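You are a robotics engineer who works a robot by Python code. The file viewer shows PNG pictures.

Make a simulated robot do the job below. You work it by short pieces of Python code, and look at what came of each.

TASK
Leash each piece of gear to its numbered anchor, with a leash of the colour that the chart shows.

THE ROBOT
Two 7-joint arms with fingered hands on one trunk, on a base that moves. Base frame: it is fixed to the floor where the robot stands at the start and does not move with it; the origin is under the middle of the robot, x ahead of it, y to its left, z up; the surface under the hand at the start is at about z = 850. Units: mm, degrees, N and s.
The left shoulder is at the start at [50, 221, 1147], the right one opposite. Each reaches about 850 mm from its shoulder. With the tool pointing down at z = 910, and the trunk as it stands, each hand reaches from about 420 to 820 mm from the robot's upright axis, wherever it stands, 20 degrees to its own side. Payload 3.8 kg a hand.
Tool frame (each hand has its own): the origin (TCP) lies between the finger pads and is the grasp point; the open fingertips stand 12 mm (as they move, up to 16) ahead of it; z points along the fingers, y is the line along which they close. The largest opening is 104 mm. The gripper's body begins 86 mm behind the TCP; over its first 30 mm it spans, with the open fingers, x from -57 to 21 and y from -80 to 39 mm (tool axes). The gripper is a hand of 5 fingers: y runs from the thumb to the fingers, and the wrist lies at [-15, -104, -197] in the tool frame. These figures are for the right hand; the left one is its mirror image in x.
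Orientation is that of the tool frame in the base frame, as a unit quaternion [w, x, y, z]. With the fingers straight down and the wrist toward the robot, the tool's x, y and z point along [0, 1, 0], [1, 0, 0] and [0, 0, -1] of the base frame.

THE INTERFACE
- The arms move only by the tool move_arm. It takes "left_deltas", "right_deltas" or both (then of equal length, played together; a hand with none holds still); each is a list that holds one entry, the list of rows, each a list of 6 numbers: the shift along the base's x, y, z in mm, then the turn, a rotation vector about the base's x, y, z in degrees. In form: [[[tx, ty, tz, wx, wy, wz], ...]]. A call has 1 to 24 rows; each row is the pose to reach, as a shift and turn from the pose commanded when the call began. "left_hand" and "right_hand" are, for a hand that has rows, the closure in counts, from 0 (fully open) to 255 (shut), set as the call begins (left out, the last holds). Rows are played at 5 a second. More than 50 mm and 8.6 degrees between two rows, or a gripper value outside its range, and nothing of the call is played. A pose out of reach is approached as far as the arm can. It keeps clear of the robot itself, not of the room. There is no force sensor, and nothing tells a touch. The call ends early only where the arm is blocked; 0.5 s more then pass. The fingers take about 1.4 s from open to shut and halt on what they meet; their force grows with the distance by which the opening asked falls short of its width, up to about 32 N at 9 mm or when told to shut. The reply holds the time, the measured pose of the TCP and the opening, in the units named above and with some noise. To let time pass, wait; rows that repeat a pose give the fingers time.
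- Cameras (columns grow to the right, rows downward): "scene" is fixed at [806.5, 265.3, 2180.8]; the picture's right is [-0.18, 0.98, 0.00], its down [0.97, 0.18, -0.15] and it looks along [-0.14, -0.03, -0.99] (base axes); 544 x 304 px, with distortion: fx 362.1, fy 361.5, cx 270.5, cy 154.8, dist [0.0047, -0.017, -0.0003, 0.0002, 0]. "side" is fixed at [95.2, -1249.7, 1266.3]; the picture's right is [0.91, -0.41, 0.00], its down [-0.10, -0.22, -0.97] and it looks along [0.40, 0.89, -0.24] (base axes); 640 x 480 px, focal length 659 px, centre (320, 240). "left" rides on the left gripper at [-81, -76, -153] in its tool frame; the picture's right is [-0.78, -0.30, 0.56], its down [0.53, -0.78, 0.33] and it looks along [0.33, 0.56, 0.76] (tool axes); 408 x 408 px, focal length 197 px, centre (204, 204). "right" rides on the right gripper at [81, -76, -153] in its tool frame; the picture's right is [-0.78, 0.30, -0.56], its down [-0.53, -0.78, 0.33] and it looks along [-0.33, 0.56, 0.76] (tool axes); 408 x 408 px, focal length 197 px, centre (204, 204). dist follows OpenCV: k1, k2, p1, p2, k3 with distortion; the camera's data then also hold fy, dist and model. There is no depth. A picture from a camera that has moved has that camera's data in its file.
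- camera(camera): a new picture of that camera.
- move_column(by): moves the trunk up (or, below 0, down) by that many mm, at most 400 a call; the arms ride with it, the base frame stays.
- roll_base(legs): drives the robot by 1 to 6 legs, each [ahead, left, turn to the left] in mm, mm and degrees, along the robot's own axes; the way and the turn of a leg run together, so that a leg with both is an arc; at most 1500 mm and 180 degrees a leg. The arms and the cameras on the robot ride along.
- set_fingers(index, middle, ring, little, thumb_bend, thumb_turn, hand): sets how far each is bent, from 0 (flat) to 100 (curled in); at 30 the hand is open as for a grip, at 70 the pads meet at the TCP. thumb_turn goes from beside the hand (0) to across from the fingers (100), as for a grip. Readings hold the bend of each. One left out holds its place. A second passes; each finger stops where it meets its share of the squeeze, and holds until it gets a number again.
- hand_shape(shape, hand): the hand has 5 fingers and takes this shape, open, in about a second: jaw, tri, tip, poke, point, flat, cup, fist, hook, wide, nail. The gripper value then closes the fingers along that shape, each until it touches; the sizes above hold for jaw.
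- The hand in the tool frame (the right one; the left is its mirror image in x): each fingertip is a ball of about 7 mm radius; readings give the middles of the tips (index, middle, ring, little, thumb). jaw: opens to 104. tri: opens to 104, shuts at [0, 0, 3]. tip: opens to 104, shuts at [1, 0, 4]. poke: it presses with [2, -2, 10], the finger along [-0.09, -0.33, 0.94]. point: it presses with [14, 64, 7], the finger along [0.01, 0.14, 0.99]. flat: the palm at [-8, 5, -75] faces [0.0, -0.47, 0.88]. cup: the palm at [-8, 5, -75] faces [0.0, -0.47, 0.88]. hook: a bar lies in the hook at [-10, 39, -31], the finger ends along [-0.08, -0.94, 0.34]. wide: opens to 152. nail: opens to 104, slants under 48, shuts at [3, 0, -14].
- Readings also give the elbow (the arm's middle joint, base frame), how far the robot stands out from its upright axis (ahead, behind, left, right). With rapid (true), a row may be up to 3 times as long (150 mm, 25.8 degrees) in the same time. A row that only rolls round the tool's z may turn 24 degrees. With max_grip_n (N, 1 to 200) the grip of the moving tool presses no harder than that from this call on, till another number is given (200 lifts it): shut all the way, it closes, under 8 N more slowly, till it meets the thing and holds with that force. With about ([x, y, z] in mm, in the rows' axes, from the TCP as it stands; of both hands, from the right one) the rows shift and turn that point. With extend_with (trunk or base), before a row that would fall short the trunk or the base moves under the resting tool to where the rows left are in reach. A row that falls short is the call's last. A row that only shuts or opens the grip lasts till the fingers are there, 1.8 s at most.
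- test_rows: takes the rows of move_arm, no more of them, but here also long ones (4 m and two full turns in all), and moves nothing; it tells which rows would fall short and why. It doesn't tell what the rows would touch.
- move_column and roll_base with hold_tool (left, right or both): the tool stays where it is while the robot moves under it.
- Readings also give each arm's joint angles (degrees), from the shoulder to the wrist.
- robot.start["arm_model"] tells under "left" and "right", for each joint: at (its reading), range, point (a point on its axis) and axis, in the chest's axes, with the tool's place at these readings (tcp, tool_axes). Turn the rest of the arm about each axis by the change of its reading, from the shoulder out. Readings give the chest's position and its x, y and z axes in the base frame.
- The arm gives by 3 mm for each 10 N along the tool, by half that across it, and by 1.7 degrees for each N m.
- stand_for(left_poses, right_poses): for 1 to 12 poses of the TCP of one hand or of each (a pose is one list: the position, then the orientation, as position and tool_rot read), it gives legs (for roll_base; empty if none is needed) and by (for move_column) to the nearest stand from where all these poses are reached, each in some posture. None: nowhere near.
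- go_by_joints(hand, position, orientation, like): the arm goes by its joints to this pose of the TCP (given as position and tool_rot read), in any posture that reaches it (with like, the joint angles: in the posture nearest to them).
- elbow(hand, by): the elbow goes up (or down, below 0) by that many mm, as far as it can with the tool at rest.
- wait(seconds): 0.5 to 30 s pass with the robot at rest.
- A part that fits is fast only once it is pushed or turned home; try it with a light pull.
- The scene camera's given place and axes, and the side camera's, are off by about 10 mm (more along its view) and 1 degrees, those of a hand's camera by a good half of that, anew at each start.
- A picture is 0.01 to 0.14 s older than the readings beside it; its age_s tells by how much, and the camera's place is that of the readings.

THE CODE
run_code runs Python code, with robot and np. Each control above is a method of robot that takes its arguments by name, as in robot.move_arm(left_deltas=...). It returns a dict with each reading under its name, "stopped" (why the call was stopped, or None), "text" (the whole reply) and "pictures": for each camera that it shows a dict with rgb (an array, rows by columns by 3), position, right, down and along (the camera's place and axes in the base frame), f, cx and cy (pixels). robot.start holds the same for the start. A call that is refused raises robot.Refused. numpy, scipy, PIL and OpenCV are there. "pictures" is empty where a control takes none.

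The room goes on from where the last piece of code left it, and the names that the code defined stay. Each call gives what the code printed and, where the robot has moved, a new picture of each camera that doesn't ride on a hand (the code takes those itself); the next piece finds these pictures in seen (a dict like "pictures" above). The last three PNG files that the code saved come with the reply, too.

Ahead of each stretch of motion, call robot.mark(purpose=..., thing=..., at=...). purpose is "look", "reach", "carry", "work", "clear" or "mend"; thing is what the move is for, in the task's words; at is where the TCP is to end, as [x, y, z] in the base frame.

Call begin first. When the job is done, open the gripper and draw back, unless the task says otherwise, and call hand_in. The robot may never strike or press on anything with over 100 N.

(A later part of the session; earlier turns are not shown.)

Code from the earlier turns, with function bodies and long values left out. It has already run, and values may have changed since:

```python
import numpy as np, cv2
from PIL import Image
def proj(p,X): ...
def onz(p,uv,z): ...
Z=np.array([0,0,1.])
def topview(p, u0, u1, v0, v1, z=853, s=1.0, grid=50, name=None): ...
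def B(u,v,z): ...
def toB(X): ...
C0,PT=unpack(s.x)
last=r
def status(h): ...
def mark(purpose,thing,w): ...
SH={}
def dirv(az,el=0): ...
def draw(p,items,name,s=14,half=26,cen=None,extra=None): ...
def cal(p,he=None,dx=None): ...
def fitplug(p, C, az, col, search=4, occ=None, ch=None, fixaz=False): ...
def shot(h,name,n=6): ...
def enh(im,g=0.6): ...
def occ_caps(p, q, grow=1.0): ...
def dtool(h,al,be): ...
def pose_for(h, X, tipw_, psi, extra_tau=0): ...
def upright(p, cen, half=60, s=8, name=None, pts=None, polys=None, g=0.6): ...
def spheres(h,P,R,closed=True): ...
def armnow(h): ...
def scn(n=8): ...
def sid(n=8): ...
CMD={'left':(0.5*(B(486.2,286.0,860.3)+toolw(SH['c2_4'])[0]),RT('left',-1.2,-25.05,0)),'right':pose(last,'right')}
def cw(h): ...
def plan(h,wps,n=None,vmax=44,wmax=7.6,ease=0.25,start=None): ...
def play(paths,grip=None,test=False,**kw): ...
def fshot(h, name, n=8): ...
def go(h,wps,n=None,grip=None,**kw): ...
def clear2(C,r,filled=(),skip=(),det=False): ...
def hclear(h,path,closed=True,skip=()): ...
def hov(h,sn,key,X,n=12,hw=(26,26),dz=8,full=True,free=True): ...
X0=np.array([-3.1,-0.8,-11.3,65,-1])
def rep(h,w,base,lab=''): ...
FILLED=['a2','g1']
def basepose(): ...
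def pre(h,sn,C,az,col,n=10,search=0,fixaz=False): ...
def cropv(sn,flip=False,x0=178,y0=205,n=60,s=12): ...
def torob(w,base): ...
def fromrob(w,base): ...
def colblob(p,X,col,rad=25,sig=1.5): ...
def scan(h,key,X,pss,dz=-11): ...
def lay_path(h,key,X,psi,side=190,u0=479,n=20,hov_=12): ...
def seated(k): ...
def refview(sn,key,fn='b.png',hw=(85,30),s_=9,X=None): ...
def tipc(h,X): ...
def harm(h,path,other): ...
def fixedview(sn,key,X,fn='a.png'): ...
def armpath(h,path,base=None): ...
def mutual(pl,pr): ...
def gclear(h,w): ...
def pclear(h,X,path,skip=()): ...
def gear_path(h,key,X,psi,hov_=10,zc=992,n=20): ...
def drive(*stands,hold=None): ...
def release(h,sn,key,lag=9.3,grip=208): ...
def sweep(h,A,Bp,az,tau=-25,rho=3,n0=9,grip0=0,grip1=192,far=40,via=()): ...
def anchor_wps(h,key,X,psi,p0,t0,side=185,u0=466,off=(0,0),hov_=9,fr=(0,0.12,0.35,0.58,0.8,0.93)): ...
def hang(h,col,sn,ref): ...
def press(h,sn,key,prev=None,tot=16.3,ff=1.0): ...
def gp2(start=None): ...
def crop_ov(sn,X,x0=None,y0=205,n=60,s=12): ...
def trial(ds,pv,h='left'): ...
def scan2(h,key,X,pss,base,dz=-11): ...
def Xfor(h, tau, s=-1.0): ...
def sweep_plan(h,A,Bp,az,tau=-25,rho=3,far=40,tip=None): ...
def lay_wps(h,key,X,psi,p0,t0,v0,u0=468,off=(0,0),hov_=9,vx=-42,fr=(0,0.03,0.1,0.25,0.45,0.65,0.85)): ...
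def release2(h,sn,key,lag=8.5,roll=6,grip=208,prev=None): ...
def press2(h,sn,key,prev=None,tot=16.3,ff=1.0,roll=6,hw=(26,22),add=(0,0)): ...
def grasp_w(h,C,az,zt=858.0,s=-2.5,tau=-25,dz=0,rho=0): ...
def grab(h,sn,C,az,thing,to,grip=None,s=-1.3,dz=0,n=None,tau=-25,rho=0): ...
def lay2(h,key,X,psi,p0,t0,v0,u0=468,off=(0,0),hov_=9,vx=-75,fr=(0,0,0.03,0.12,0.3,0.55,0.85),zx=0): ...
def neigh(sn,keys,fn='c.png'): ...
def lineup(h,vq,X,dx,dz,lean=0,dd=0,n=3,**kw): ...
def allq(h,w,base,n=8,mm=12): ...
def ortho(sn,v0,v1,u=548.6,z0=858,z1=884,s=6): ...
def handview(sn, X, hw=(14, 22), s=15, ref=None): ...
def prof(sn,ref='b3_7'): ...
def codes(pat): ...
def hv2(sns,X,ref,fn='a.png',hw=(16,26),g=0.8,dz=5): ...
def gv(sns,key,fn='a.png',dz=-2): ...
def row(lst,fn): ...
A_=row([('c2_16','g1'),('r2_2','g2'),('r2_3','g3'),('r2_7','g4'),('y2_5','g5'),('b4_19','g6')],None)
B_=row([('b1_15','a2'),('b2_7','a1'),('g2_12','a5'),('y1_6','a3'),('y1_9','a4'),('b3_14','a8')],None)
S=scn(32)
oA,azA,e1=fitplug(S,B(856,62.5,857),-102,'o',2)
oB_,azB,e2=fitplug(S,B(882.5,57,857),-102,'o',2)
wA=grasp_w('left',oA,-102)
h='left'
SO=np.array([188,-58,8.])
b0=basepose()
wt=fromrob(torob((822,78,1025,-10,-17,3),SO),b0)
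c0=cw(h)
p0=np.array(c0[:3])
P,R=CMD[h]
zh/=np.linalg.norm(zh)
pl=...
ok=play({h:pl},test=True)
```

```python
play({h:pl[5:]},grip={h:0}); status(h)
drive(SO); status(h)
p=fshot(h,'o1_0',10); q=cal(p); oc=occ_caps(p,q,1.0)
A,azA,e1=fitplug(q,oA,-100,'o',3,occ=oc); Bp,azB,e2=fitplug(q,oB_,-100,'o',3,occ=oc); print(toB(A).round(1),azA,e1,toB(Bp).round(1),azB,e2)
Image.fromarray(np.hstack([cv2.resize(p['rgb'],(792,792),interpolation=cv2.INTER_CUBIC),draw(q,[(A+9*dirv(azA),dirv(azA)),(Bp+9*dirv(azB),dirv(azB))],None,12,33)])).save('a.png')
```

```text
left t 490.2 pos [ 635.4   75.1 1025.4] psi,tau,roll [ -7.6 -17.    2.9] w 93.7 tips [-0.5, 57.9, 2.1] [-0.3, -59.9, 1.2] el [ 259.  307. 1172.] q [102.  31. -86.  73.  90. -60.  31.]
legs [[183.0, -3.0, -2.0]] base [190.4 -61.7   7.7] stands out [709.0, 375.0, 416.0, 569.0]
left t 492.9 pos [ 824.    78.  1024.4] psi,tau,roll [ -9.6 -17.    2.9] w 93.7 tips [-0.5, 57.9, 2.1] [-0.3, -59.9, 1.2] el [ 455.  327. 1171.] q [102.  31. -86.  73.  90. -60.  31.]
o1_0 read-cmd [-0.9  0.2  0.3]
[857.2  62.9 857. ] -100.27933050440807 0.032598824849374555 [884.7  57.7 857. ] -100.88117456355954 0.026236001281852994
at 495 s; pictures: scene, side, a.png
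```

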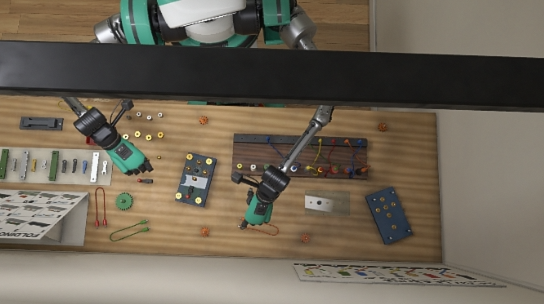

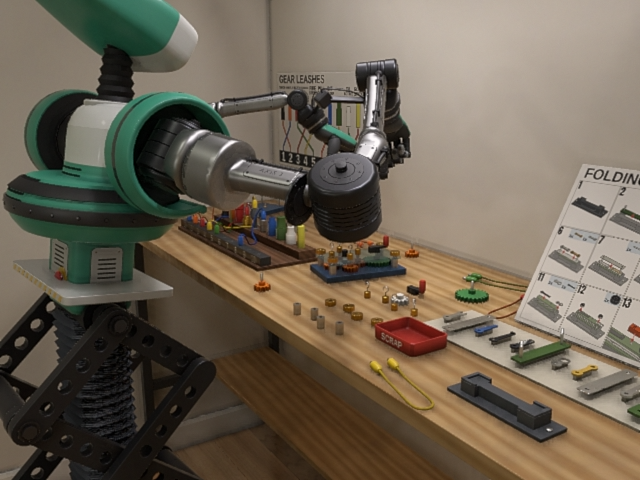

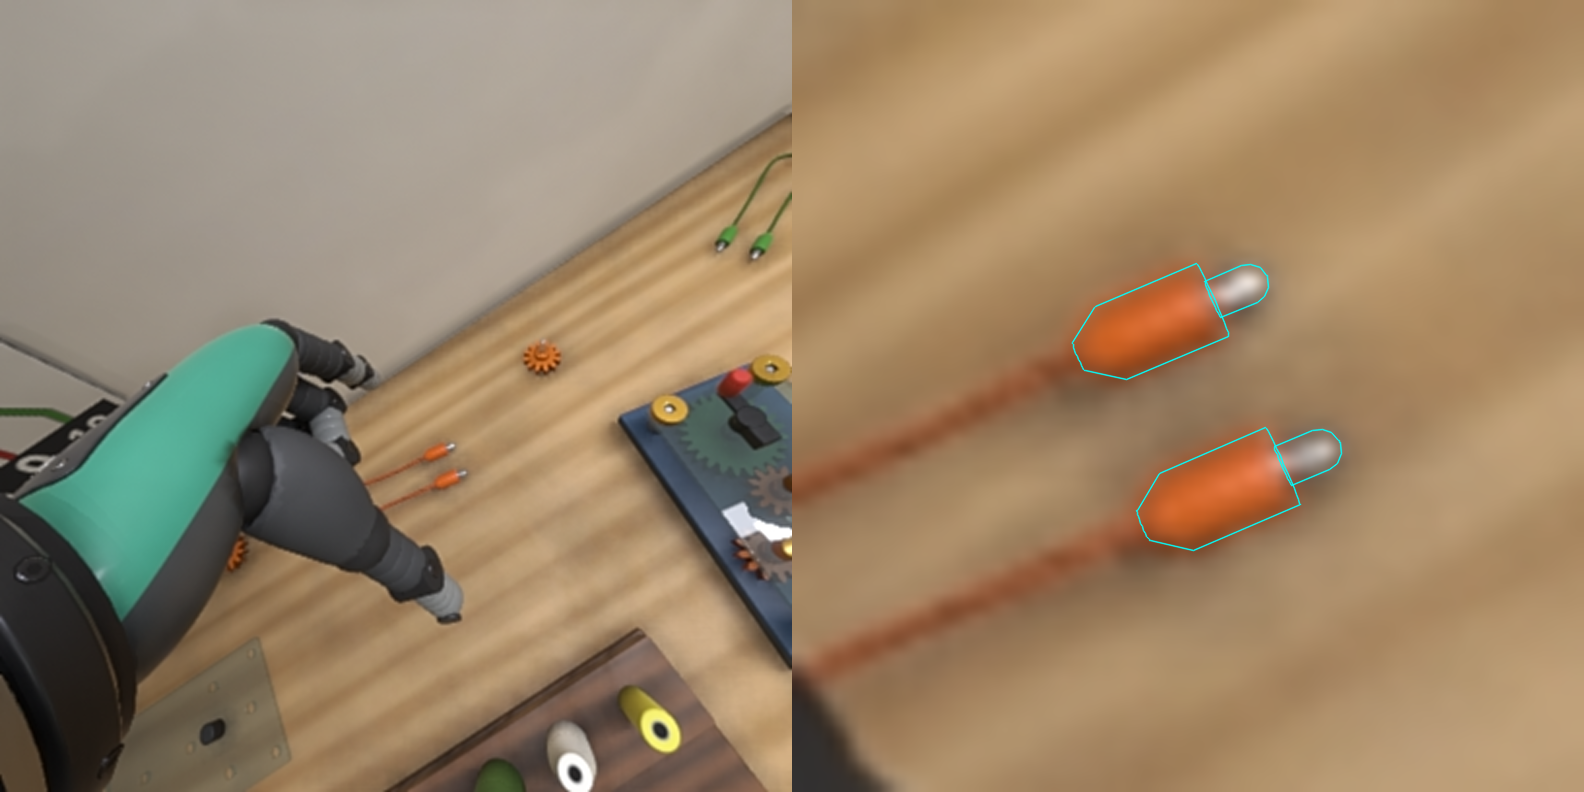

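```python
az=-100.5; tip=0.5*(np.array(last['left_fingertips'][0])+[-0.3,57.5,2.3])
dn,sw=sweep_plan(h,A,Bp,az,rho=8,tip=tip)
p1=plan(h,dn,n=9); p2=plan(h,sw,n=4,start=p1[-1])
print([toB(P_+R_@np.array([0,-59.5,2])).round().tolist() for P_,R_ in (p1+p2)[6:]]); hc=hclear(h,p1+p2,closed=False); print(hc,[clear2(*spheres(h,*x,False),FILLED,(),True) for x in (p1[-1],p2[-1])])
assert play({h:p1+p2},test=True)
print(min(harm(h,p1+p2,armnow('right'))))
```

```text
gap 28.1
[[758.0, 84.0, 896.0], [758.0, 84.0, 879.0], [758.0, 84.0, 876.0], [762.0, 83.0, 876.0], [770.0, 81.0, 876.0], [779.0, 80.0, 876.0], [783.0, 79.0, 876.0]]
[ 98. 100.  91.  77.  67.  44.  21.   4.   0.   0.   0.   0.   0.] [(np.float64(64.1), 21, [673.0, 90.0, 920.0, 13.0], np.float64(0.3)), (np.float64(89.3), 21, [673.0, 90.0, 920.0, 13.0], np.float64(0.3))]
13 rows: every row is in reach
256
at 497 s; pictures: scene, side
```

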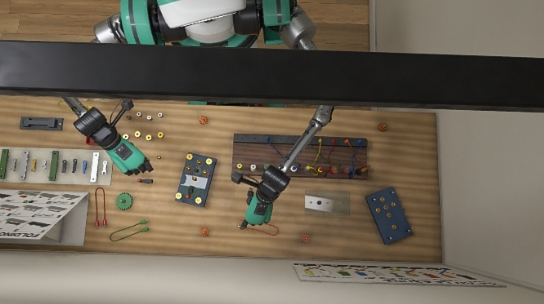

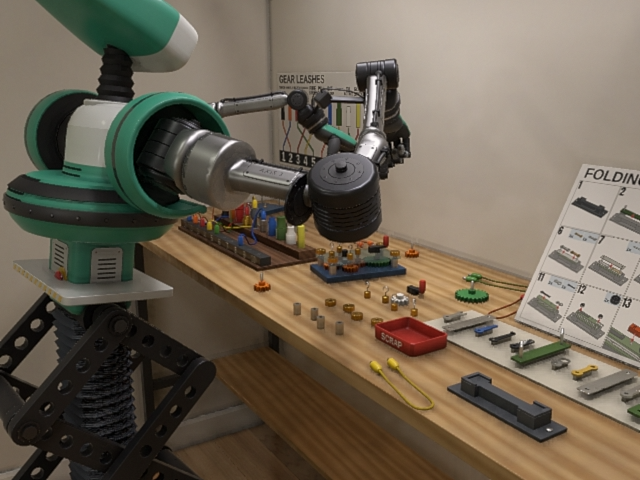

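```python
play({h:p1+p2}); status(h)
w=grasp_w(h,A,az,dz=17,s=-0.8); c0=np.array(cw(h))
go(h,[tuple(0.55*c0+0.45*np.array(w)+[0,0,10,0,0,1]),w],n=8,grip=194); status(h)
C,az=pre(h,'o1_1',A,az,'o')
```

```text
left t 502.8 pos [841.2  69.4 869.7] psi,tau,roll [-10.7 -24.9   8. ] w 93.7 tips [-0.5, 57.9, 2.1] [-0.3, -59.9, 1.2] el [ 474.  288. 1090.] q [ 85.  23. -84.  55.  95. -50.  17.]
left t 505.1 pos [855.5  59.7 862.8] psi,tau,roll [-10.6 -25.2   0.1] w 39.7 tips [-2.5, 19.1, -14.8] [-1.1, -32.3, -11.8] el [ 468.  291. 1082.] q [ 84.  24. -85.  58.  94. -41.  16.]
o1_1 read-cmd [-1.5  0.5  1.5]
plug [856.   61.9 857. ] -101.7 rms 0.173 tips [875.9  60.1 876.2] [825.4  69.5 872.9]
at 506 s; pictures: scene, side, a.png
```

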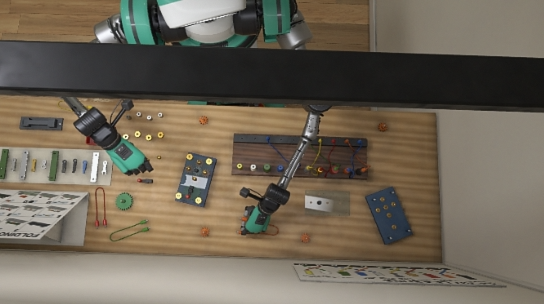

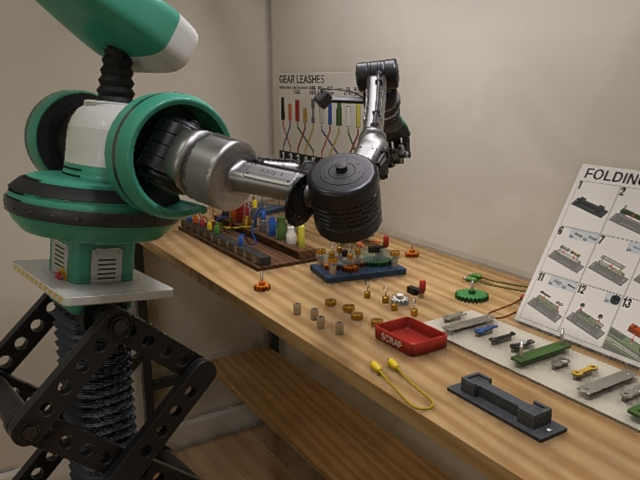

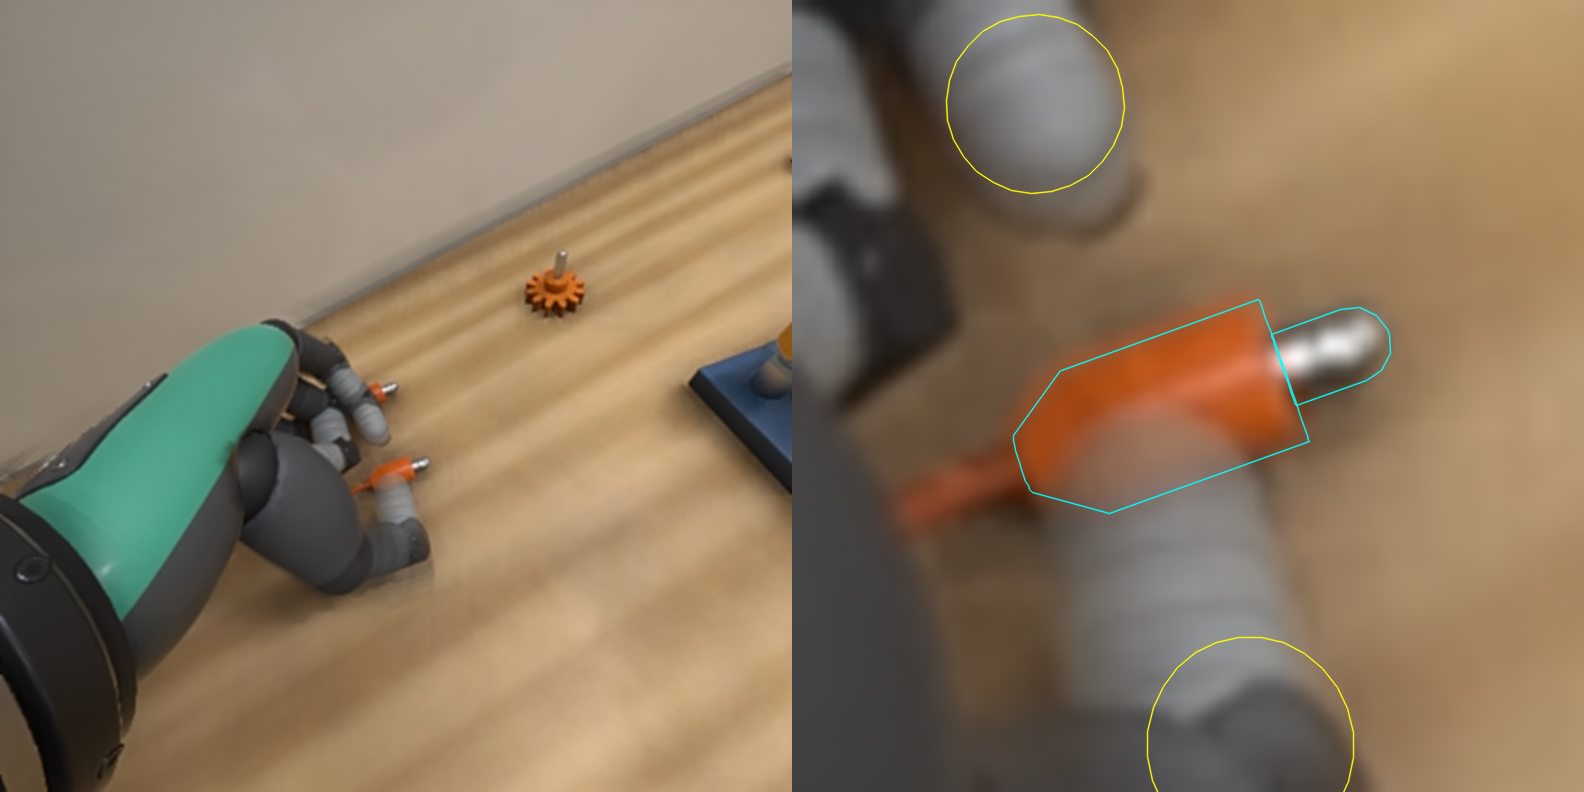

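```python
for _ in range(2): fshot(h,'o1_1',3)
C,az=pre(h,'o1_1',C,az,'o'); print(SH['o1_1']['read']['left_grip_width'])
```

```text
o1_1 read-cmd [-1.   0.3  1. ]
o1_1 read-cmd [-0.7  0.2  0.7]
o1_1 read-cmd [-0.5  0.2  0.5]
plug [855.4  62.  857. ] -102.3 rms 0.330 tips [875.3  60.3 876.8] [824.8  69.8 873.6]
39.7
at 506 s; pictures: a.png
```

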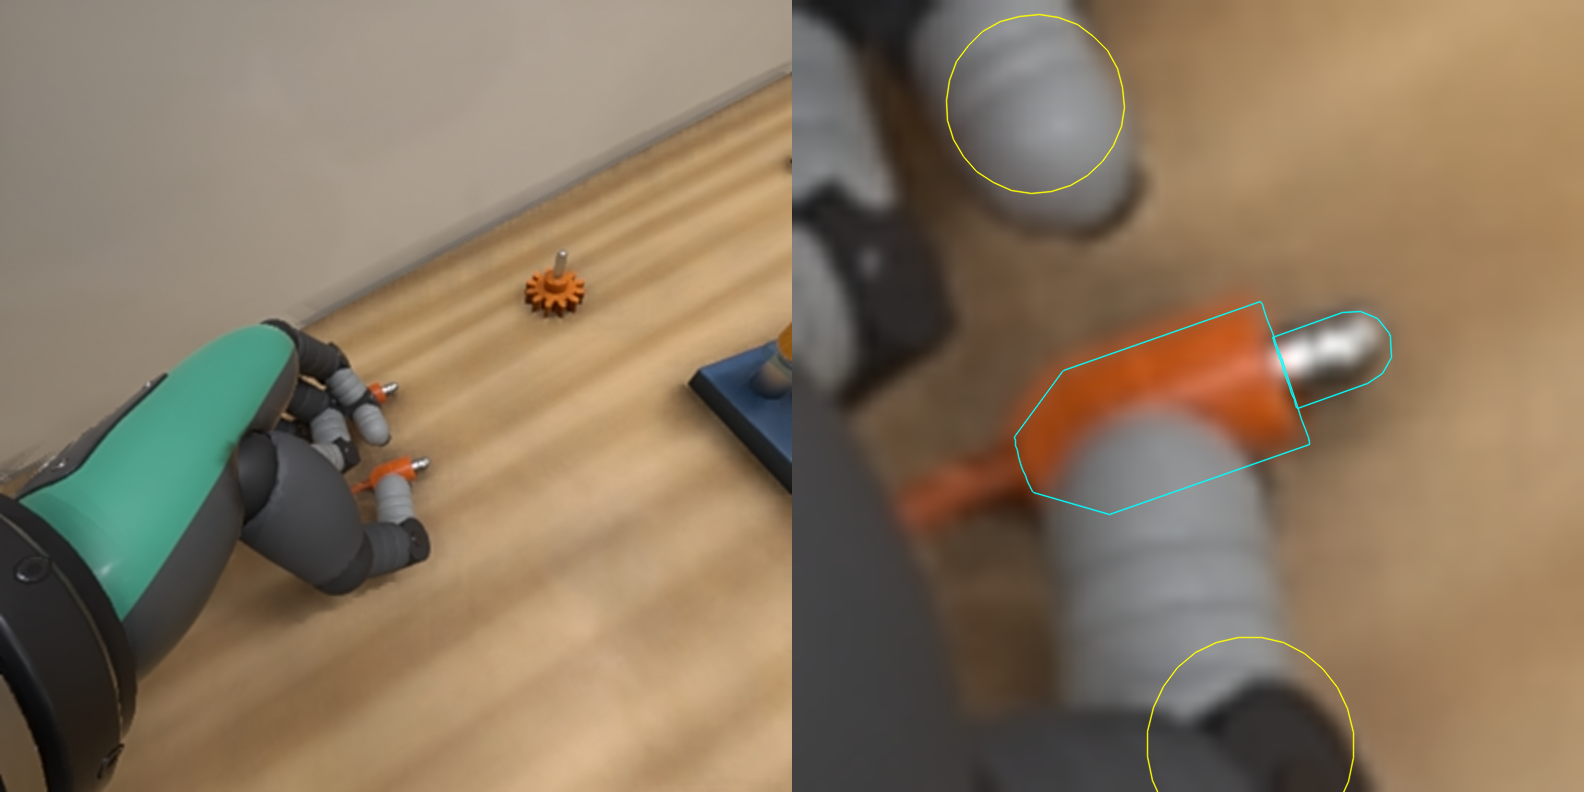

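```python
r=robot.camera(camera='left'); print(r['text'][:600]); print({k:r[k] for k in r if 'left' in k})
for sn in('y1_1','b3_1','g1_0','b4_0'): 
    hh=SH[sn]['hand']; print(sn,SH[sn]['read'][hh+'_grip_width'],SH[sn]['read'][hh+'_fingertips'][0],SH[sn]['read'][hh+'_fingertips'][4])
Image.fromarray(np.hstack([cv2.resize(SH[sn]['rgb'][190:290,150:240],None,fx=5,fy=5,interpolation=cv2.INTER_CUBIC) for sn in('b4_0','g1_0','o1_1')])).save('a.png')
```

```text
taken
{}
y1_1 24.3 [-1.5, 19.9, -14.3] [-2.1, -19.6, -13.8]
b3_1 23.5 [3.6, 16.5, -15.5] [2.4, -19.2, -15.6]
g1_0 24.5 [-3.5, 16.7, -15.9] [-2.0, -19.6, -16.1]
b4_0 23.1 [-3.6, 18.5, -13.7] [-2.1, -19.6, -15.5]
at 506 s; pictures: a.png
```

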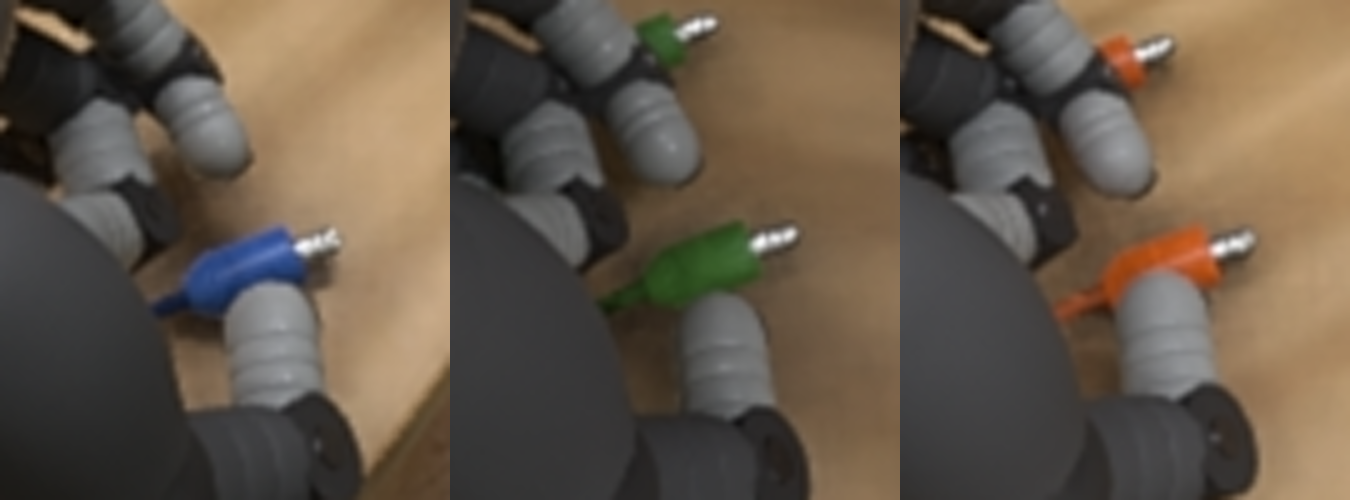

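```python
C=B(856.2,61.9,857); az=-101
wa=pose_for(h,X0,PT['a6']+Z*9,-40)
X=grab(h,'o1_2',C,az,'orange leash, first plug to anchor 6',wa,s=-1.2,dz=0,grip=191,n=5)
```

```text
left t 507.4 pos [857.7  59.8 845.1] psi,tau,roll [-10.8 -24.7  -0.1] w 25.4 tips [-2.5, 19.1, -14.8] [-1.7, -21.0, -14.4] el [ 469.  290. 1076.] q [ 82.  23. -85.  56.  94. -39.  15.]
left t 508.1 pos [857.5  59.6 844.8] psi,tau,roll [-10.8 -24.7  -0.1] w 14.7 tips [-3.0, 12.6, -13.2] [-2.5, -15.8, -14.6] el [ 469.  290. 1076.] q [ 82.  23. -85.  56.  94. -39.  15.]
left t 509.1 pos [857.8  59.8 845.1] psi,tau,roll [-10.8 -24.7  -0.1] w 6.5 tips [-2.0, 9.6, -12.4] [-2.4, -12.9, -14.9] el [ 469.  290. 1076.] q [ 82.  23. -85.  56.  93. -39.  15.]
left t 510.4 pos [858.1  60.4 871.2] psi,tau,roll [-10.7 -24.5  -0.3] w 6.4 tips [-2.0, 9.6, -12.4] [-2.4, -12.9, -14.9] el [ 468.  291. 1089.] q [ 84.  24. -84.  59.  92. -42.  18.]
o1_2 read-cmd [ 1.6  1.1 -1.5]
X [ -3.3  -0.8 -11.2  65.   -1. ]
at 511 s; pictures: scene, side, a.png, b.png
```

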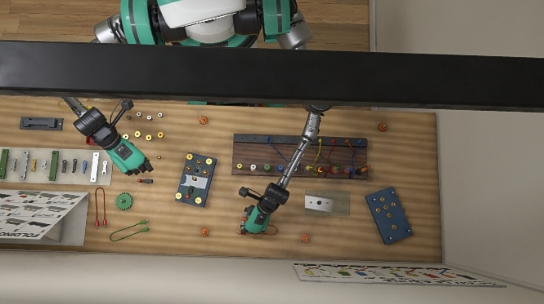

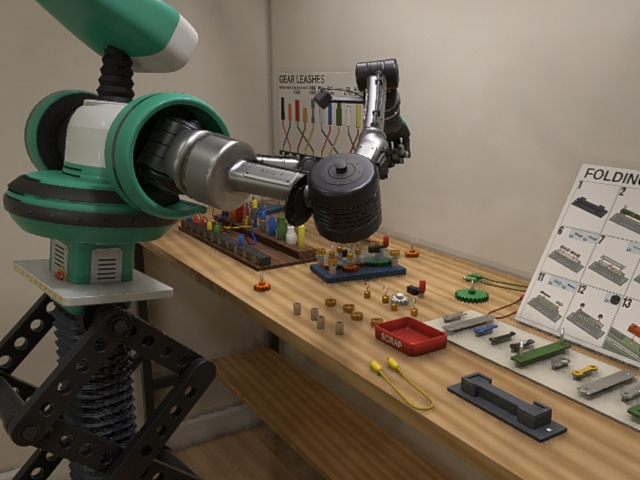

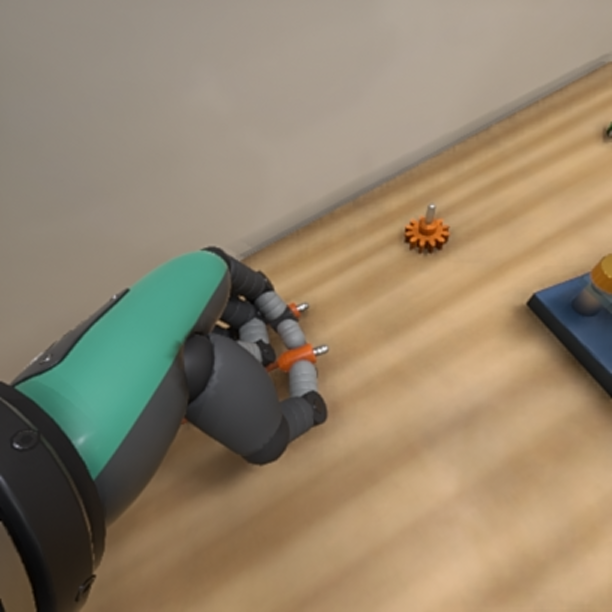

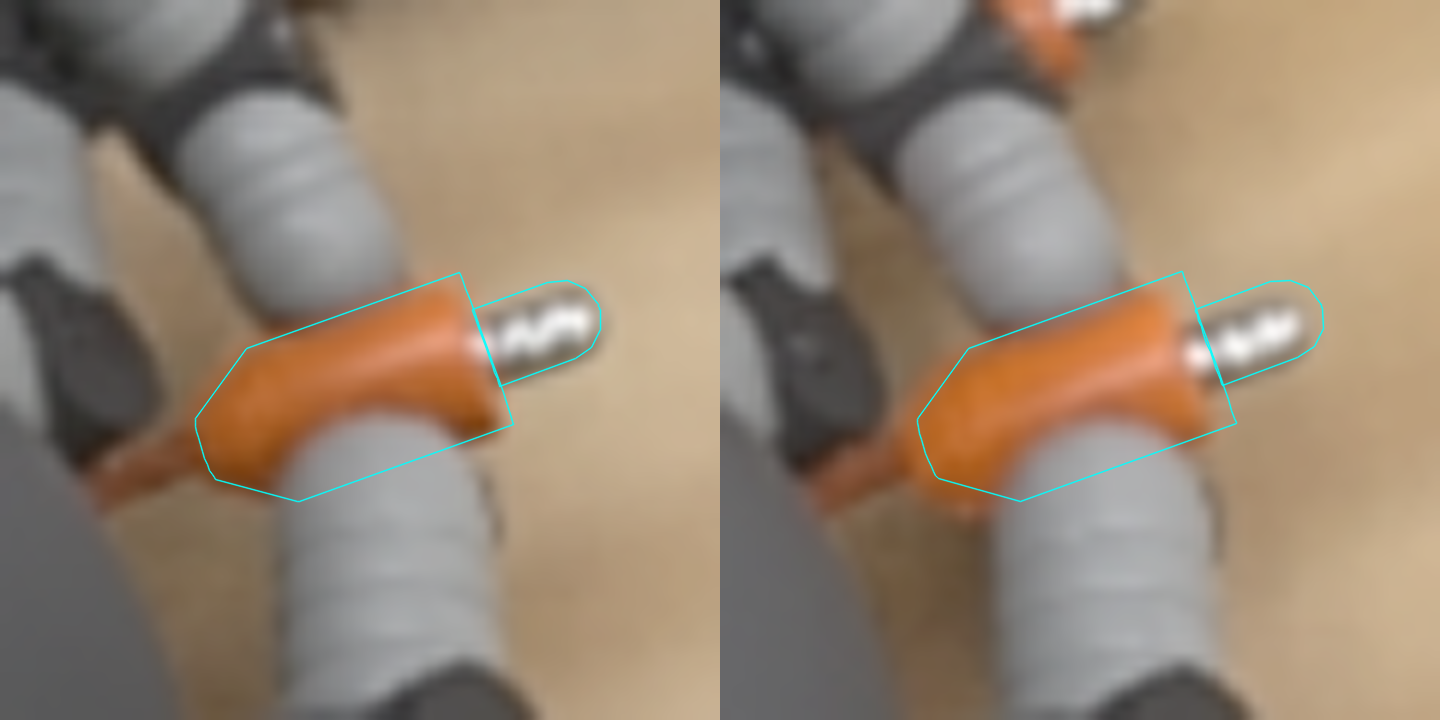

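```python
X=np.array([-2.5,-1.1,-11.6,65,-1.]); b0=basepose()
S6=np.array([-15,-40,7.]); wlay=(462,58,1224,-18,34,0); wc=fromrob(torob(wlay,S6),b0); print(np.round(wc))
for nm,w_ in [('lay',wlay),('a6',pose_for(h,X,PT['a6']-Z*9,-60)),('pick2',grasp_w(h,B(470,75,857),-100)),('g7',pose_for(h,X0,PT['g7']-Z*9,-20))]: rep(h,w_,tuple(S6),nm)
pl=plan(h,[(866,75,985,-11,-12,0),(872,95,1125,-13,14,0),(810,75,1226,-15,32,0),wc],n=19,ease=0.22)
assert play({h:pl},test=True); print(min(harm(h,pl,armnow('right'))))
play({h:pl}); status(h)
drive(S6); status(h)
off=hang(h,'o','o1_3','o1_2')
Sd=sid(4); upright(Sd,CMD[h][0]-Z*160,(220,240),1.6,'b.png',g=0.7);
```

```text
[ 666.   42. 1224.  -17.   34.    0.]
lay (np.float64(-15.0), np.float64(-40.0), np.float64(7.0)) l q[146, 22, -99, 99, 87, -89, 36] m23 el[188, 290, 1354] wr[332, -3, 1396] | q[146, 22, -99, 99, -93, 89, -144] m23 el[188, 290, 1354] wr[332, -3, 1396]
a6 (np.float64(-15.0), np.float64(-40.0), np.float64(7.0)) l q[50, 59, -62, 111, 1, -32, -4] m33 el[106, 435, 1027] wr[371, 245, 982] | q[14, 4, 0, 111, -156, 48, 88] m8 el[66, 215, 861] wr[371, 245, 982]
pick2 (np.float64(-15.0), np.float64(-40.0), np.float64(7.0)) l q[60, 52, -69, 112, 57, -47, 51] m32 el[148, 416, 1031] wr[384, 187, 1017] | q[60, 52, -69, 112, -123, 47, -129] m32 el[148, 416, 1031] wr[384, 187, 1017]
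g7 (np.float64(-15.0), np.float64(-40.0), np.float64(7.0)) l q[71, 17, -69, 72, -8, -75, 8] m39 el[260, 275, 1025] wr[519, 71, 1029] | q[108, 12, -127, 72, -148, 68, -139] m16 el[291, 256, 1179] wr[519, 71, 1029]
19 rows: every row is in reach
147
left t 514.8 pos [ 665.6   41.7 1224.2] psi,tau,roll [-17.3  33.9  -0.1] w 5.0 tips [-4.6, 9.2, -13.7] [-2.4, -12.9, -14.9] el [ 415.  279. 1335.] q [138.  23. -90.  99.  80. -96.  36.]
legs [[-201.0, 48.0, -1.0]] base [-16.4 -39.9   7.4] stands out [521.0, 343.0, 364.0, 569.0]
left t 517.0 pos [ 453.4   59.5 1226.5] psi,tau,roll [-17.8  34.    0.1] w 5.0 tips [-4.6, 9.2, -13.7] [-2.4, -12.9, -14.9] el [ 206.  297. 1330.] q [138.  23. -90.  99.  80. -96.  36.]
o1_3 read-cmd [ 0.5 -0.  -0.9]
hangs at [466.  53. 979.] from TCP [  13.   -7. -248.] [array([-4.17,  1.12]), array([-4.73, -4.82])]
at 521 s; pictures: scene, side, a.png, b.png
```

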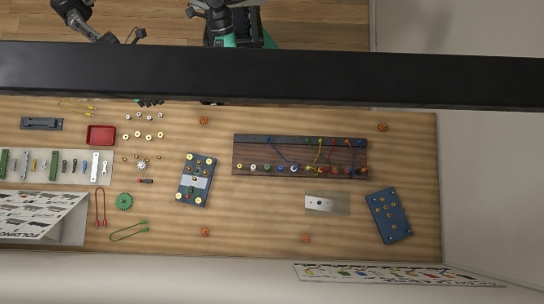

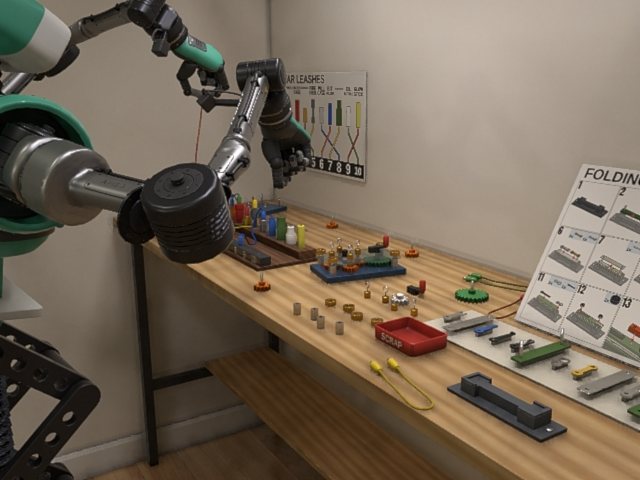

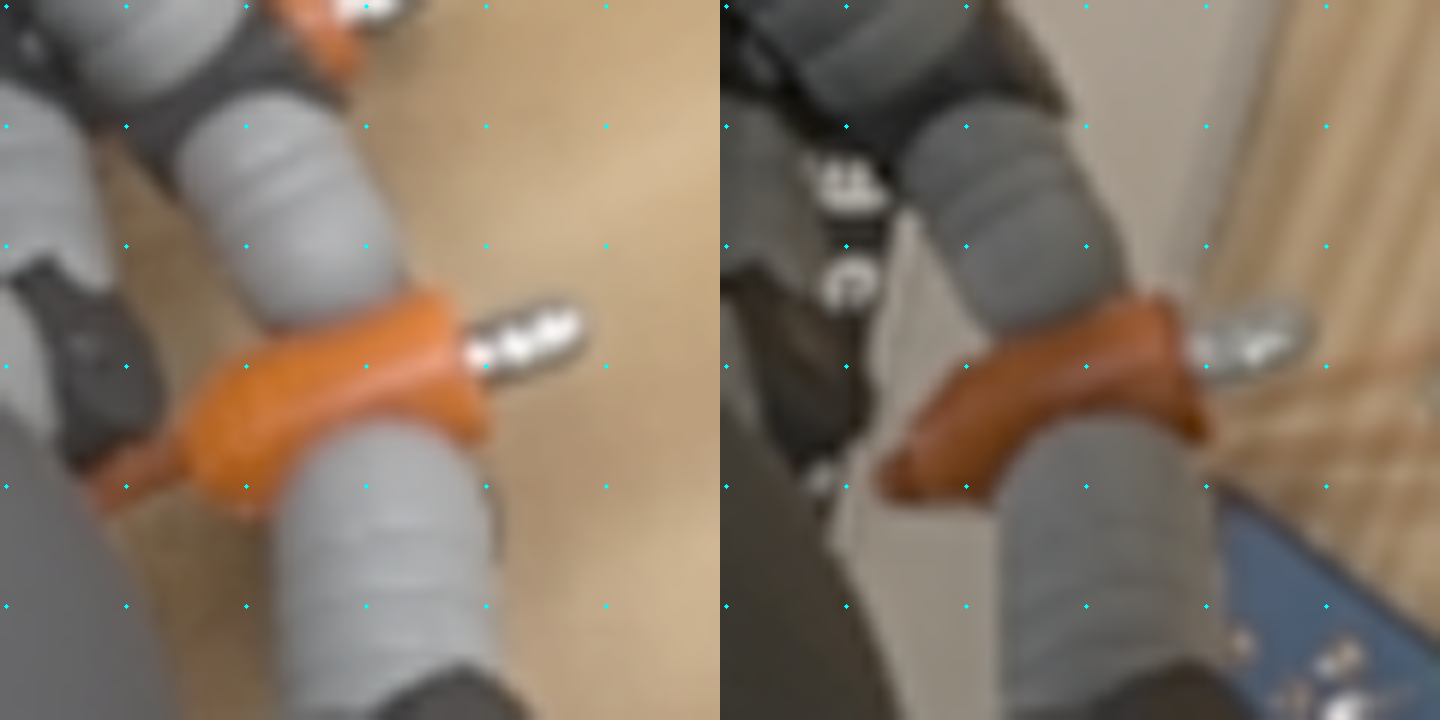

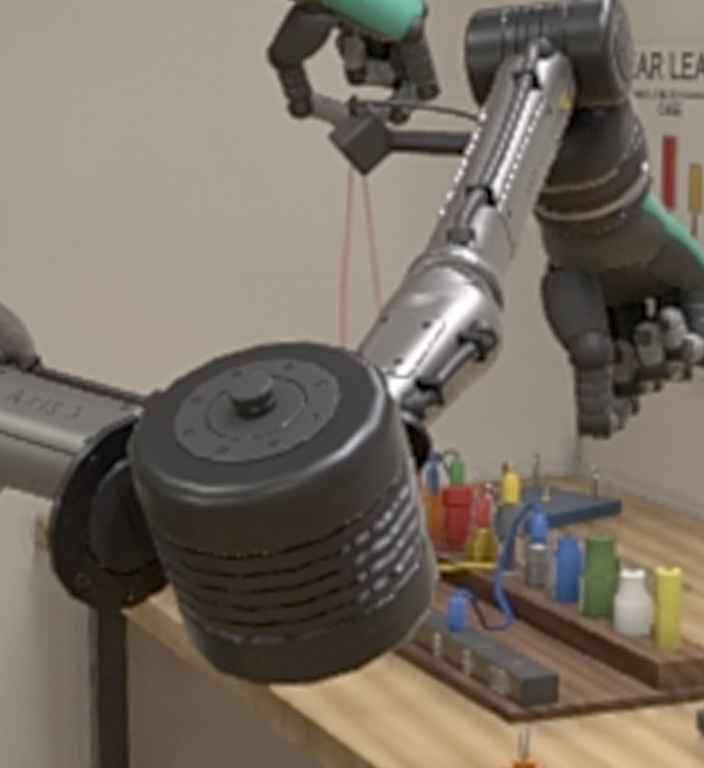

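```python
ims=[]; G=CMD[h][0]-Z*238
for i in range(8):
    p=shot(h,'tmp',1); q=cal(p); uv=colblob(q,G,'o',45); print(np.round(uv,1),toB(onz(q,uv,G[2])-CMD[h][0]).round(), robot.camera(camera='side').get('time'))
    if i in(0,7): ims.append(cv2.resize(p['rgb'],(714,714),interpolation=cv2.INTER_CUBIC))
Image.fromarray(np.hstack(ims)).save('a.png'); print(proj(q,G))
```

```text
[346.9 225.6] [  -2.    5. -238.] None
[347.  225.7] [  -2.    5. -238.] None
[347.  225.7] [  -2.    5. -238.] None
[346.9 225.7] [  -2.    5. -238.] None
[347.  225.7] [  -2.    5. -238.] None
[347.  225.7] [  -2.    5. -238.] None
[347.  225.7] [  -2.    5. -238.] None
[346.5 225.7] [  -2.    5. -238.] None
[347.56 222.14]
at 524 s; pictures: a.png
```

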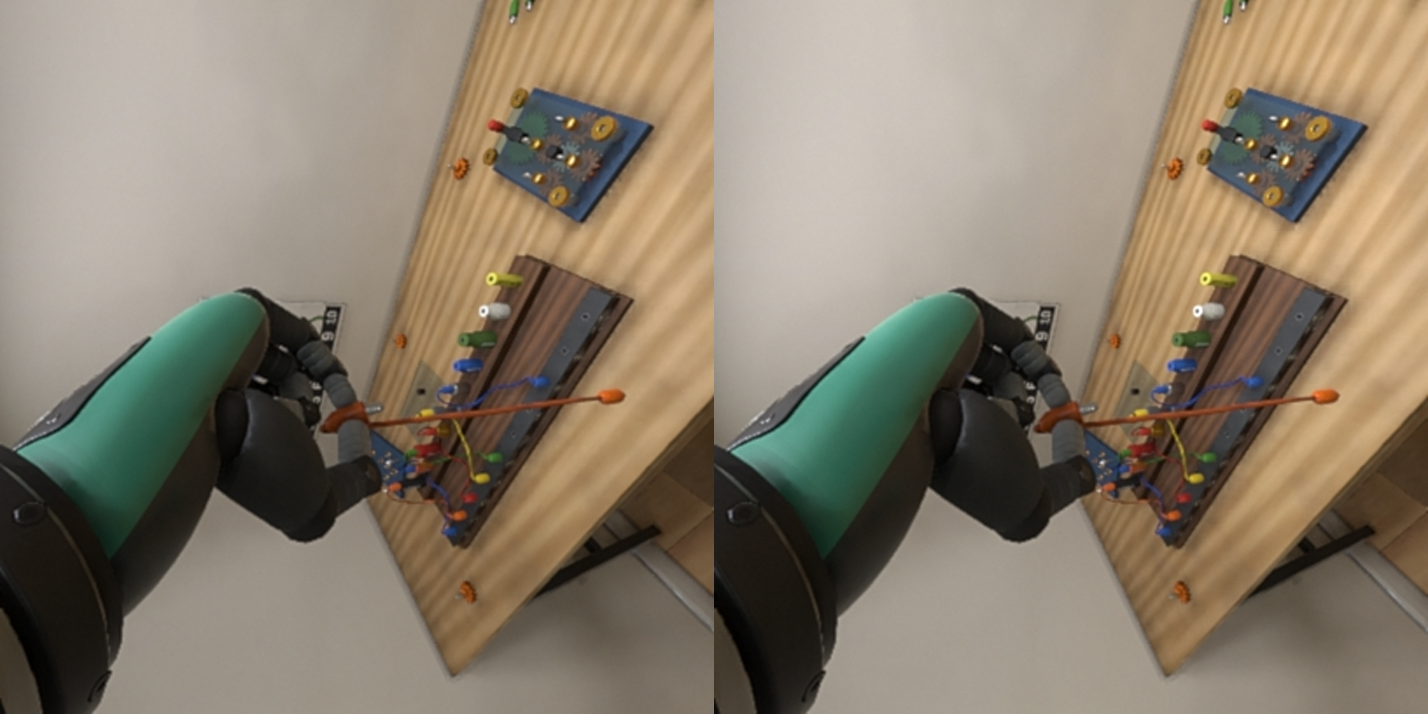

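```python
fshot(h,'o1_3',24)
ims=[]
for al in(57,65,73):
    Xt=X.copy(); Xt[3]=al; ims.append(crop_ov('o1_3',Xt)[150:600,100:650])
Image.fromarray(np.hstack(ims)).save('a.png'); print(dtool(h,57,-1),dtool(h,73,-1))
wps,wh=lay2(h,'a6',X,-60,-18,34,58,off=(-2,5),vx=-70)
pl=plan(h,wps,n=24,ease=0.18); print(len(pl),hclear(h,pl),pclear(h,X,pl)); print(play({h:pl},test=True)); print(min(harm(h,pl,armnow('right'))))
```

```text
o1_3 read-cmd [ 0.4 -0.  -0.6]
[-0.84 -0.02  0.54] [-0.96 -0.02  0.29]
24 [338. 331. 315. 292. 266. 242. 217. 200. 182. 162. 137. 112.  91.  73.  60.  53.  51.  49.  44.  36.  19.  14.  13.  13.] [333, 326, 311, 288, 263, 239, 215, 197, 180, 161, 137, 112, 88, 66, 51, 43, 42, 44, 52, 45, 32, 16, 9, 8]
24 rows: every row is in reach
True
117
at 524 s; pictures: scene, side, a.png
```

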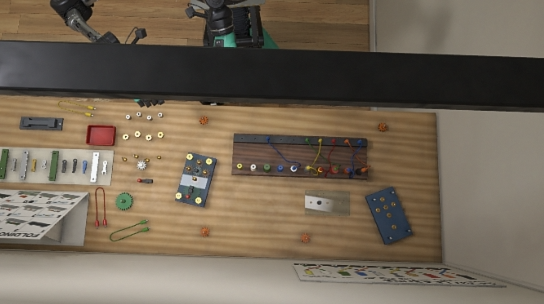

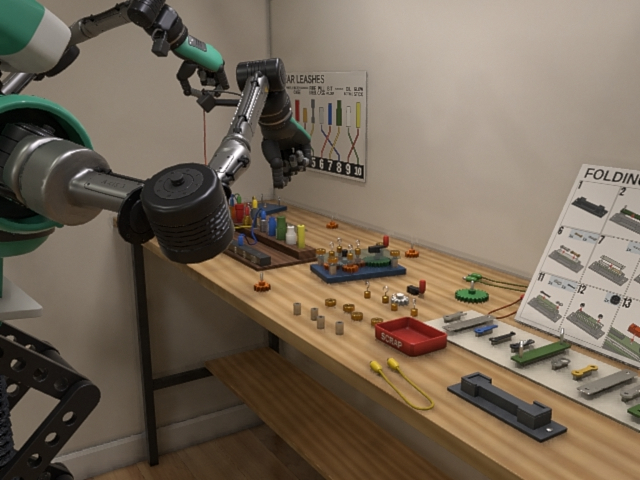

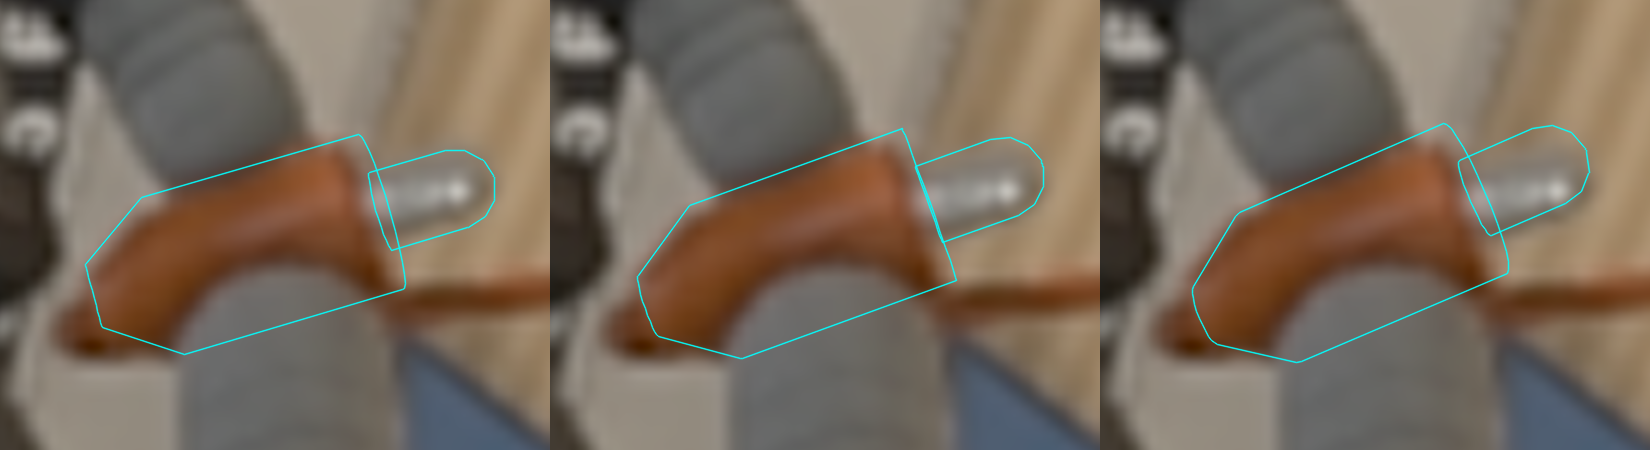

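```python
mark('carry','orange leash, first plug to anchor 6',wh)
play({h:pl}); status(h)
vq=hov(h,'o1_4','a6',X,dz=14,full=False); refview('o1_4','a6',hw=(100,36),s_=8,X=X)
S=scn(12); Image.fromarray(enh(topview(S,420,720,-10,370,860,2.6,50),0.8)).save('c.png')
```

```text
left t 529.6 pos [576.8 239.5 904.5] psi,tau,roll [-60.   64.9  -1.1] w 4.9 tips [-4.2, 7.5, -12.4] [-2.1, -13.1, -15.4] el [ 155.  440. 1150.] q [ 103.   57. -122.  110.  -13.  -35.   37.]
o1_4 read-cmd [ 2.6  0.4 -1.2]
tip-hole [0.78 0.08 8.65] w 4.9 [-4.2, 7.5, -12.4] [-2.1, -13.1, -15.4]
at 530 s; pictures: scene, side, a.png, b.png, c.png
```

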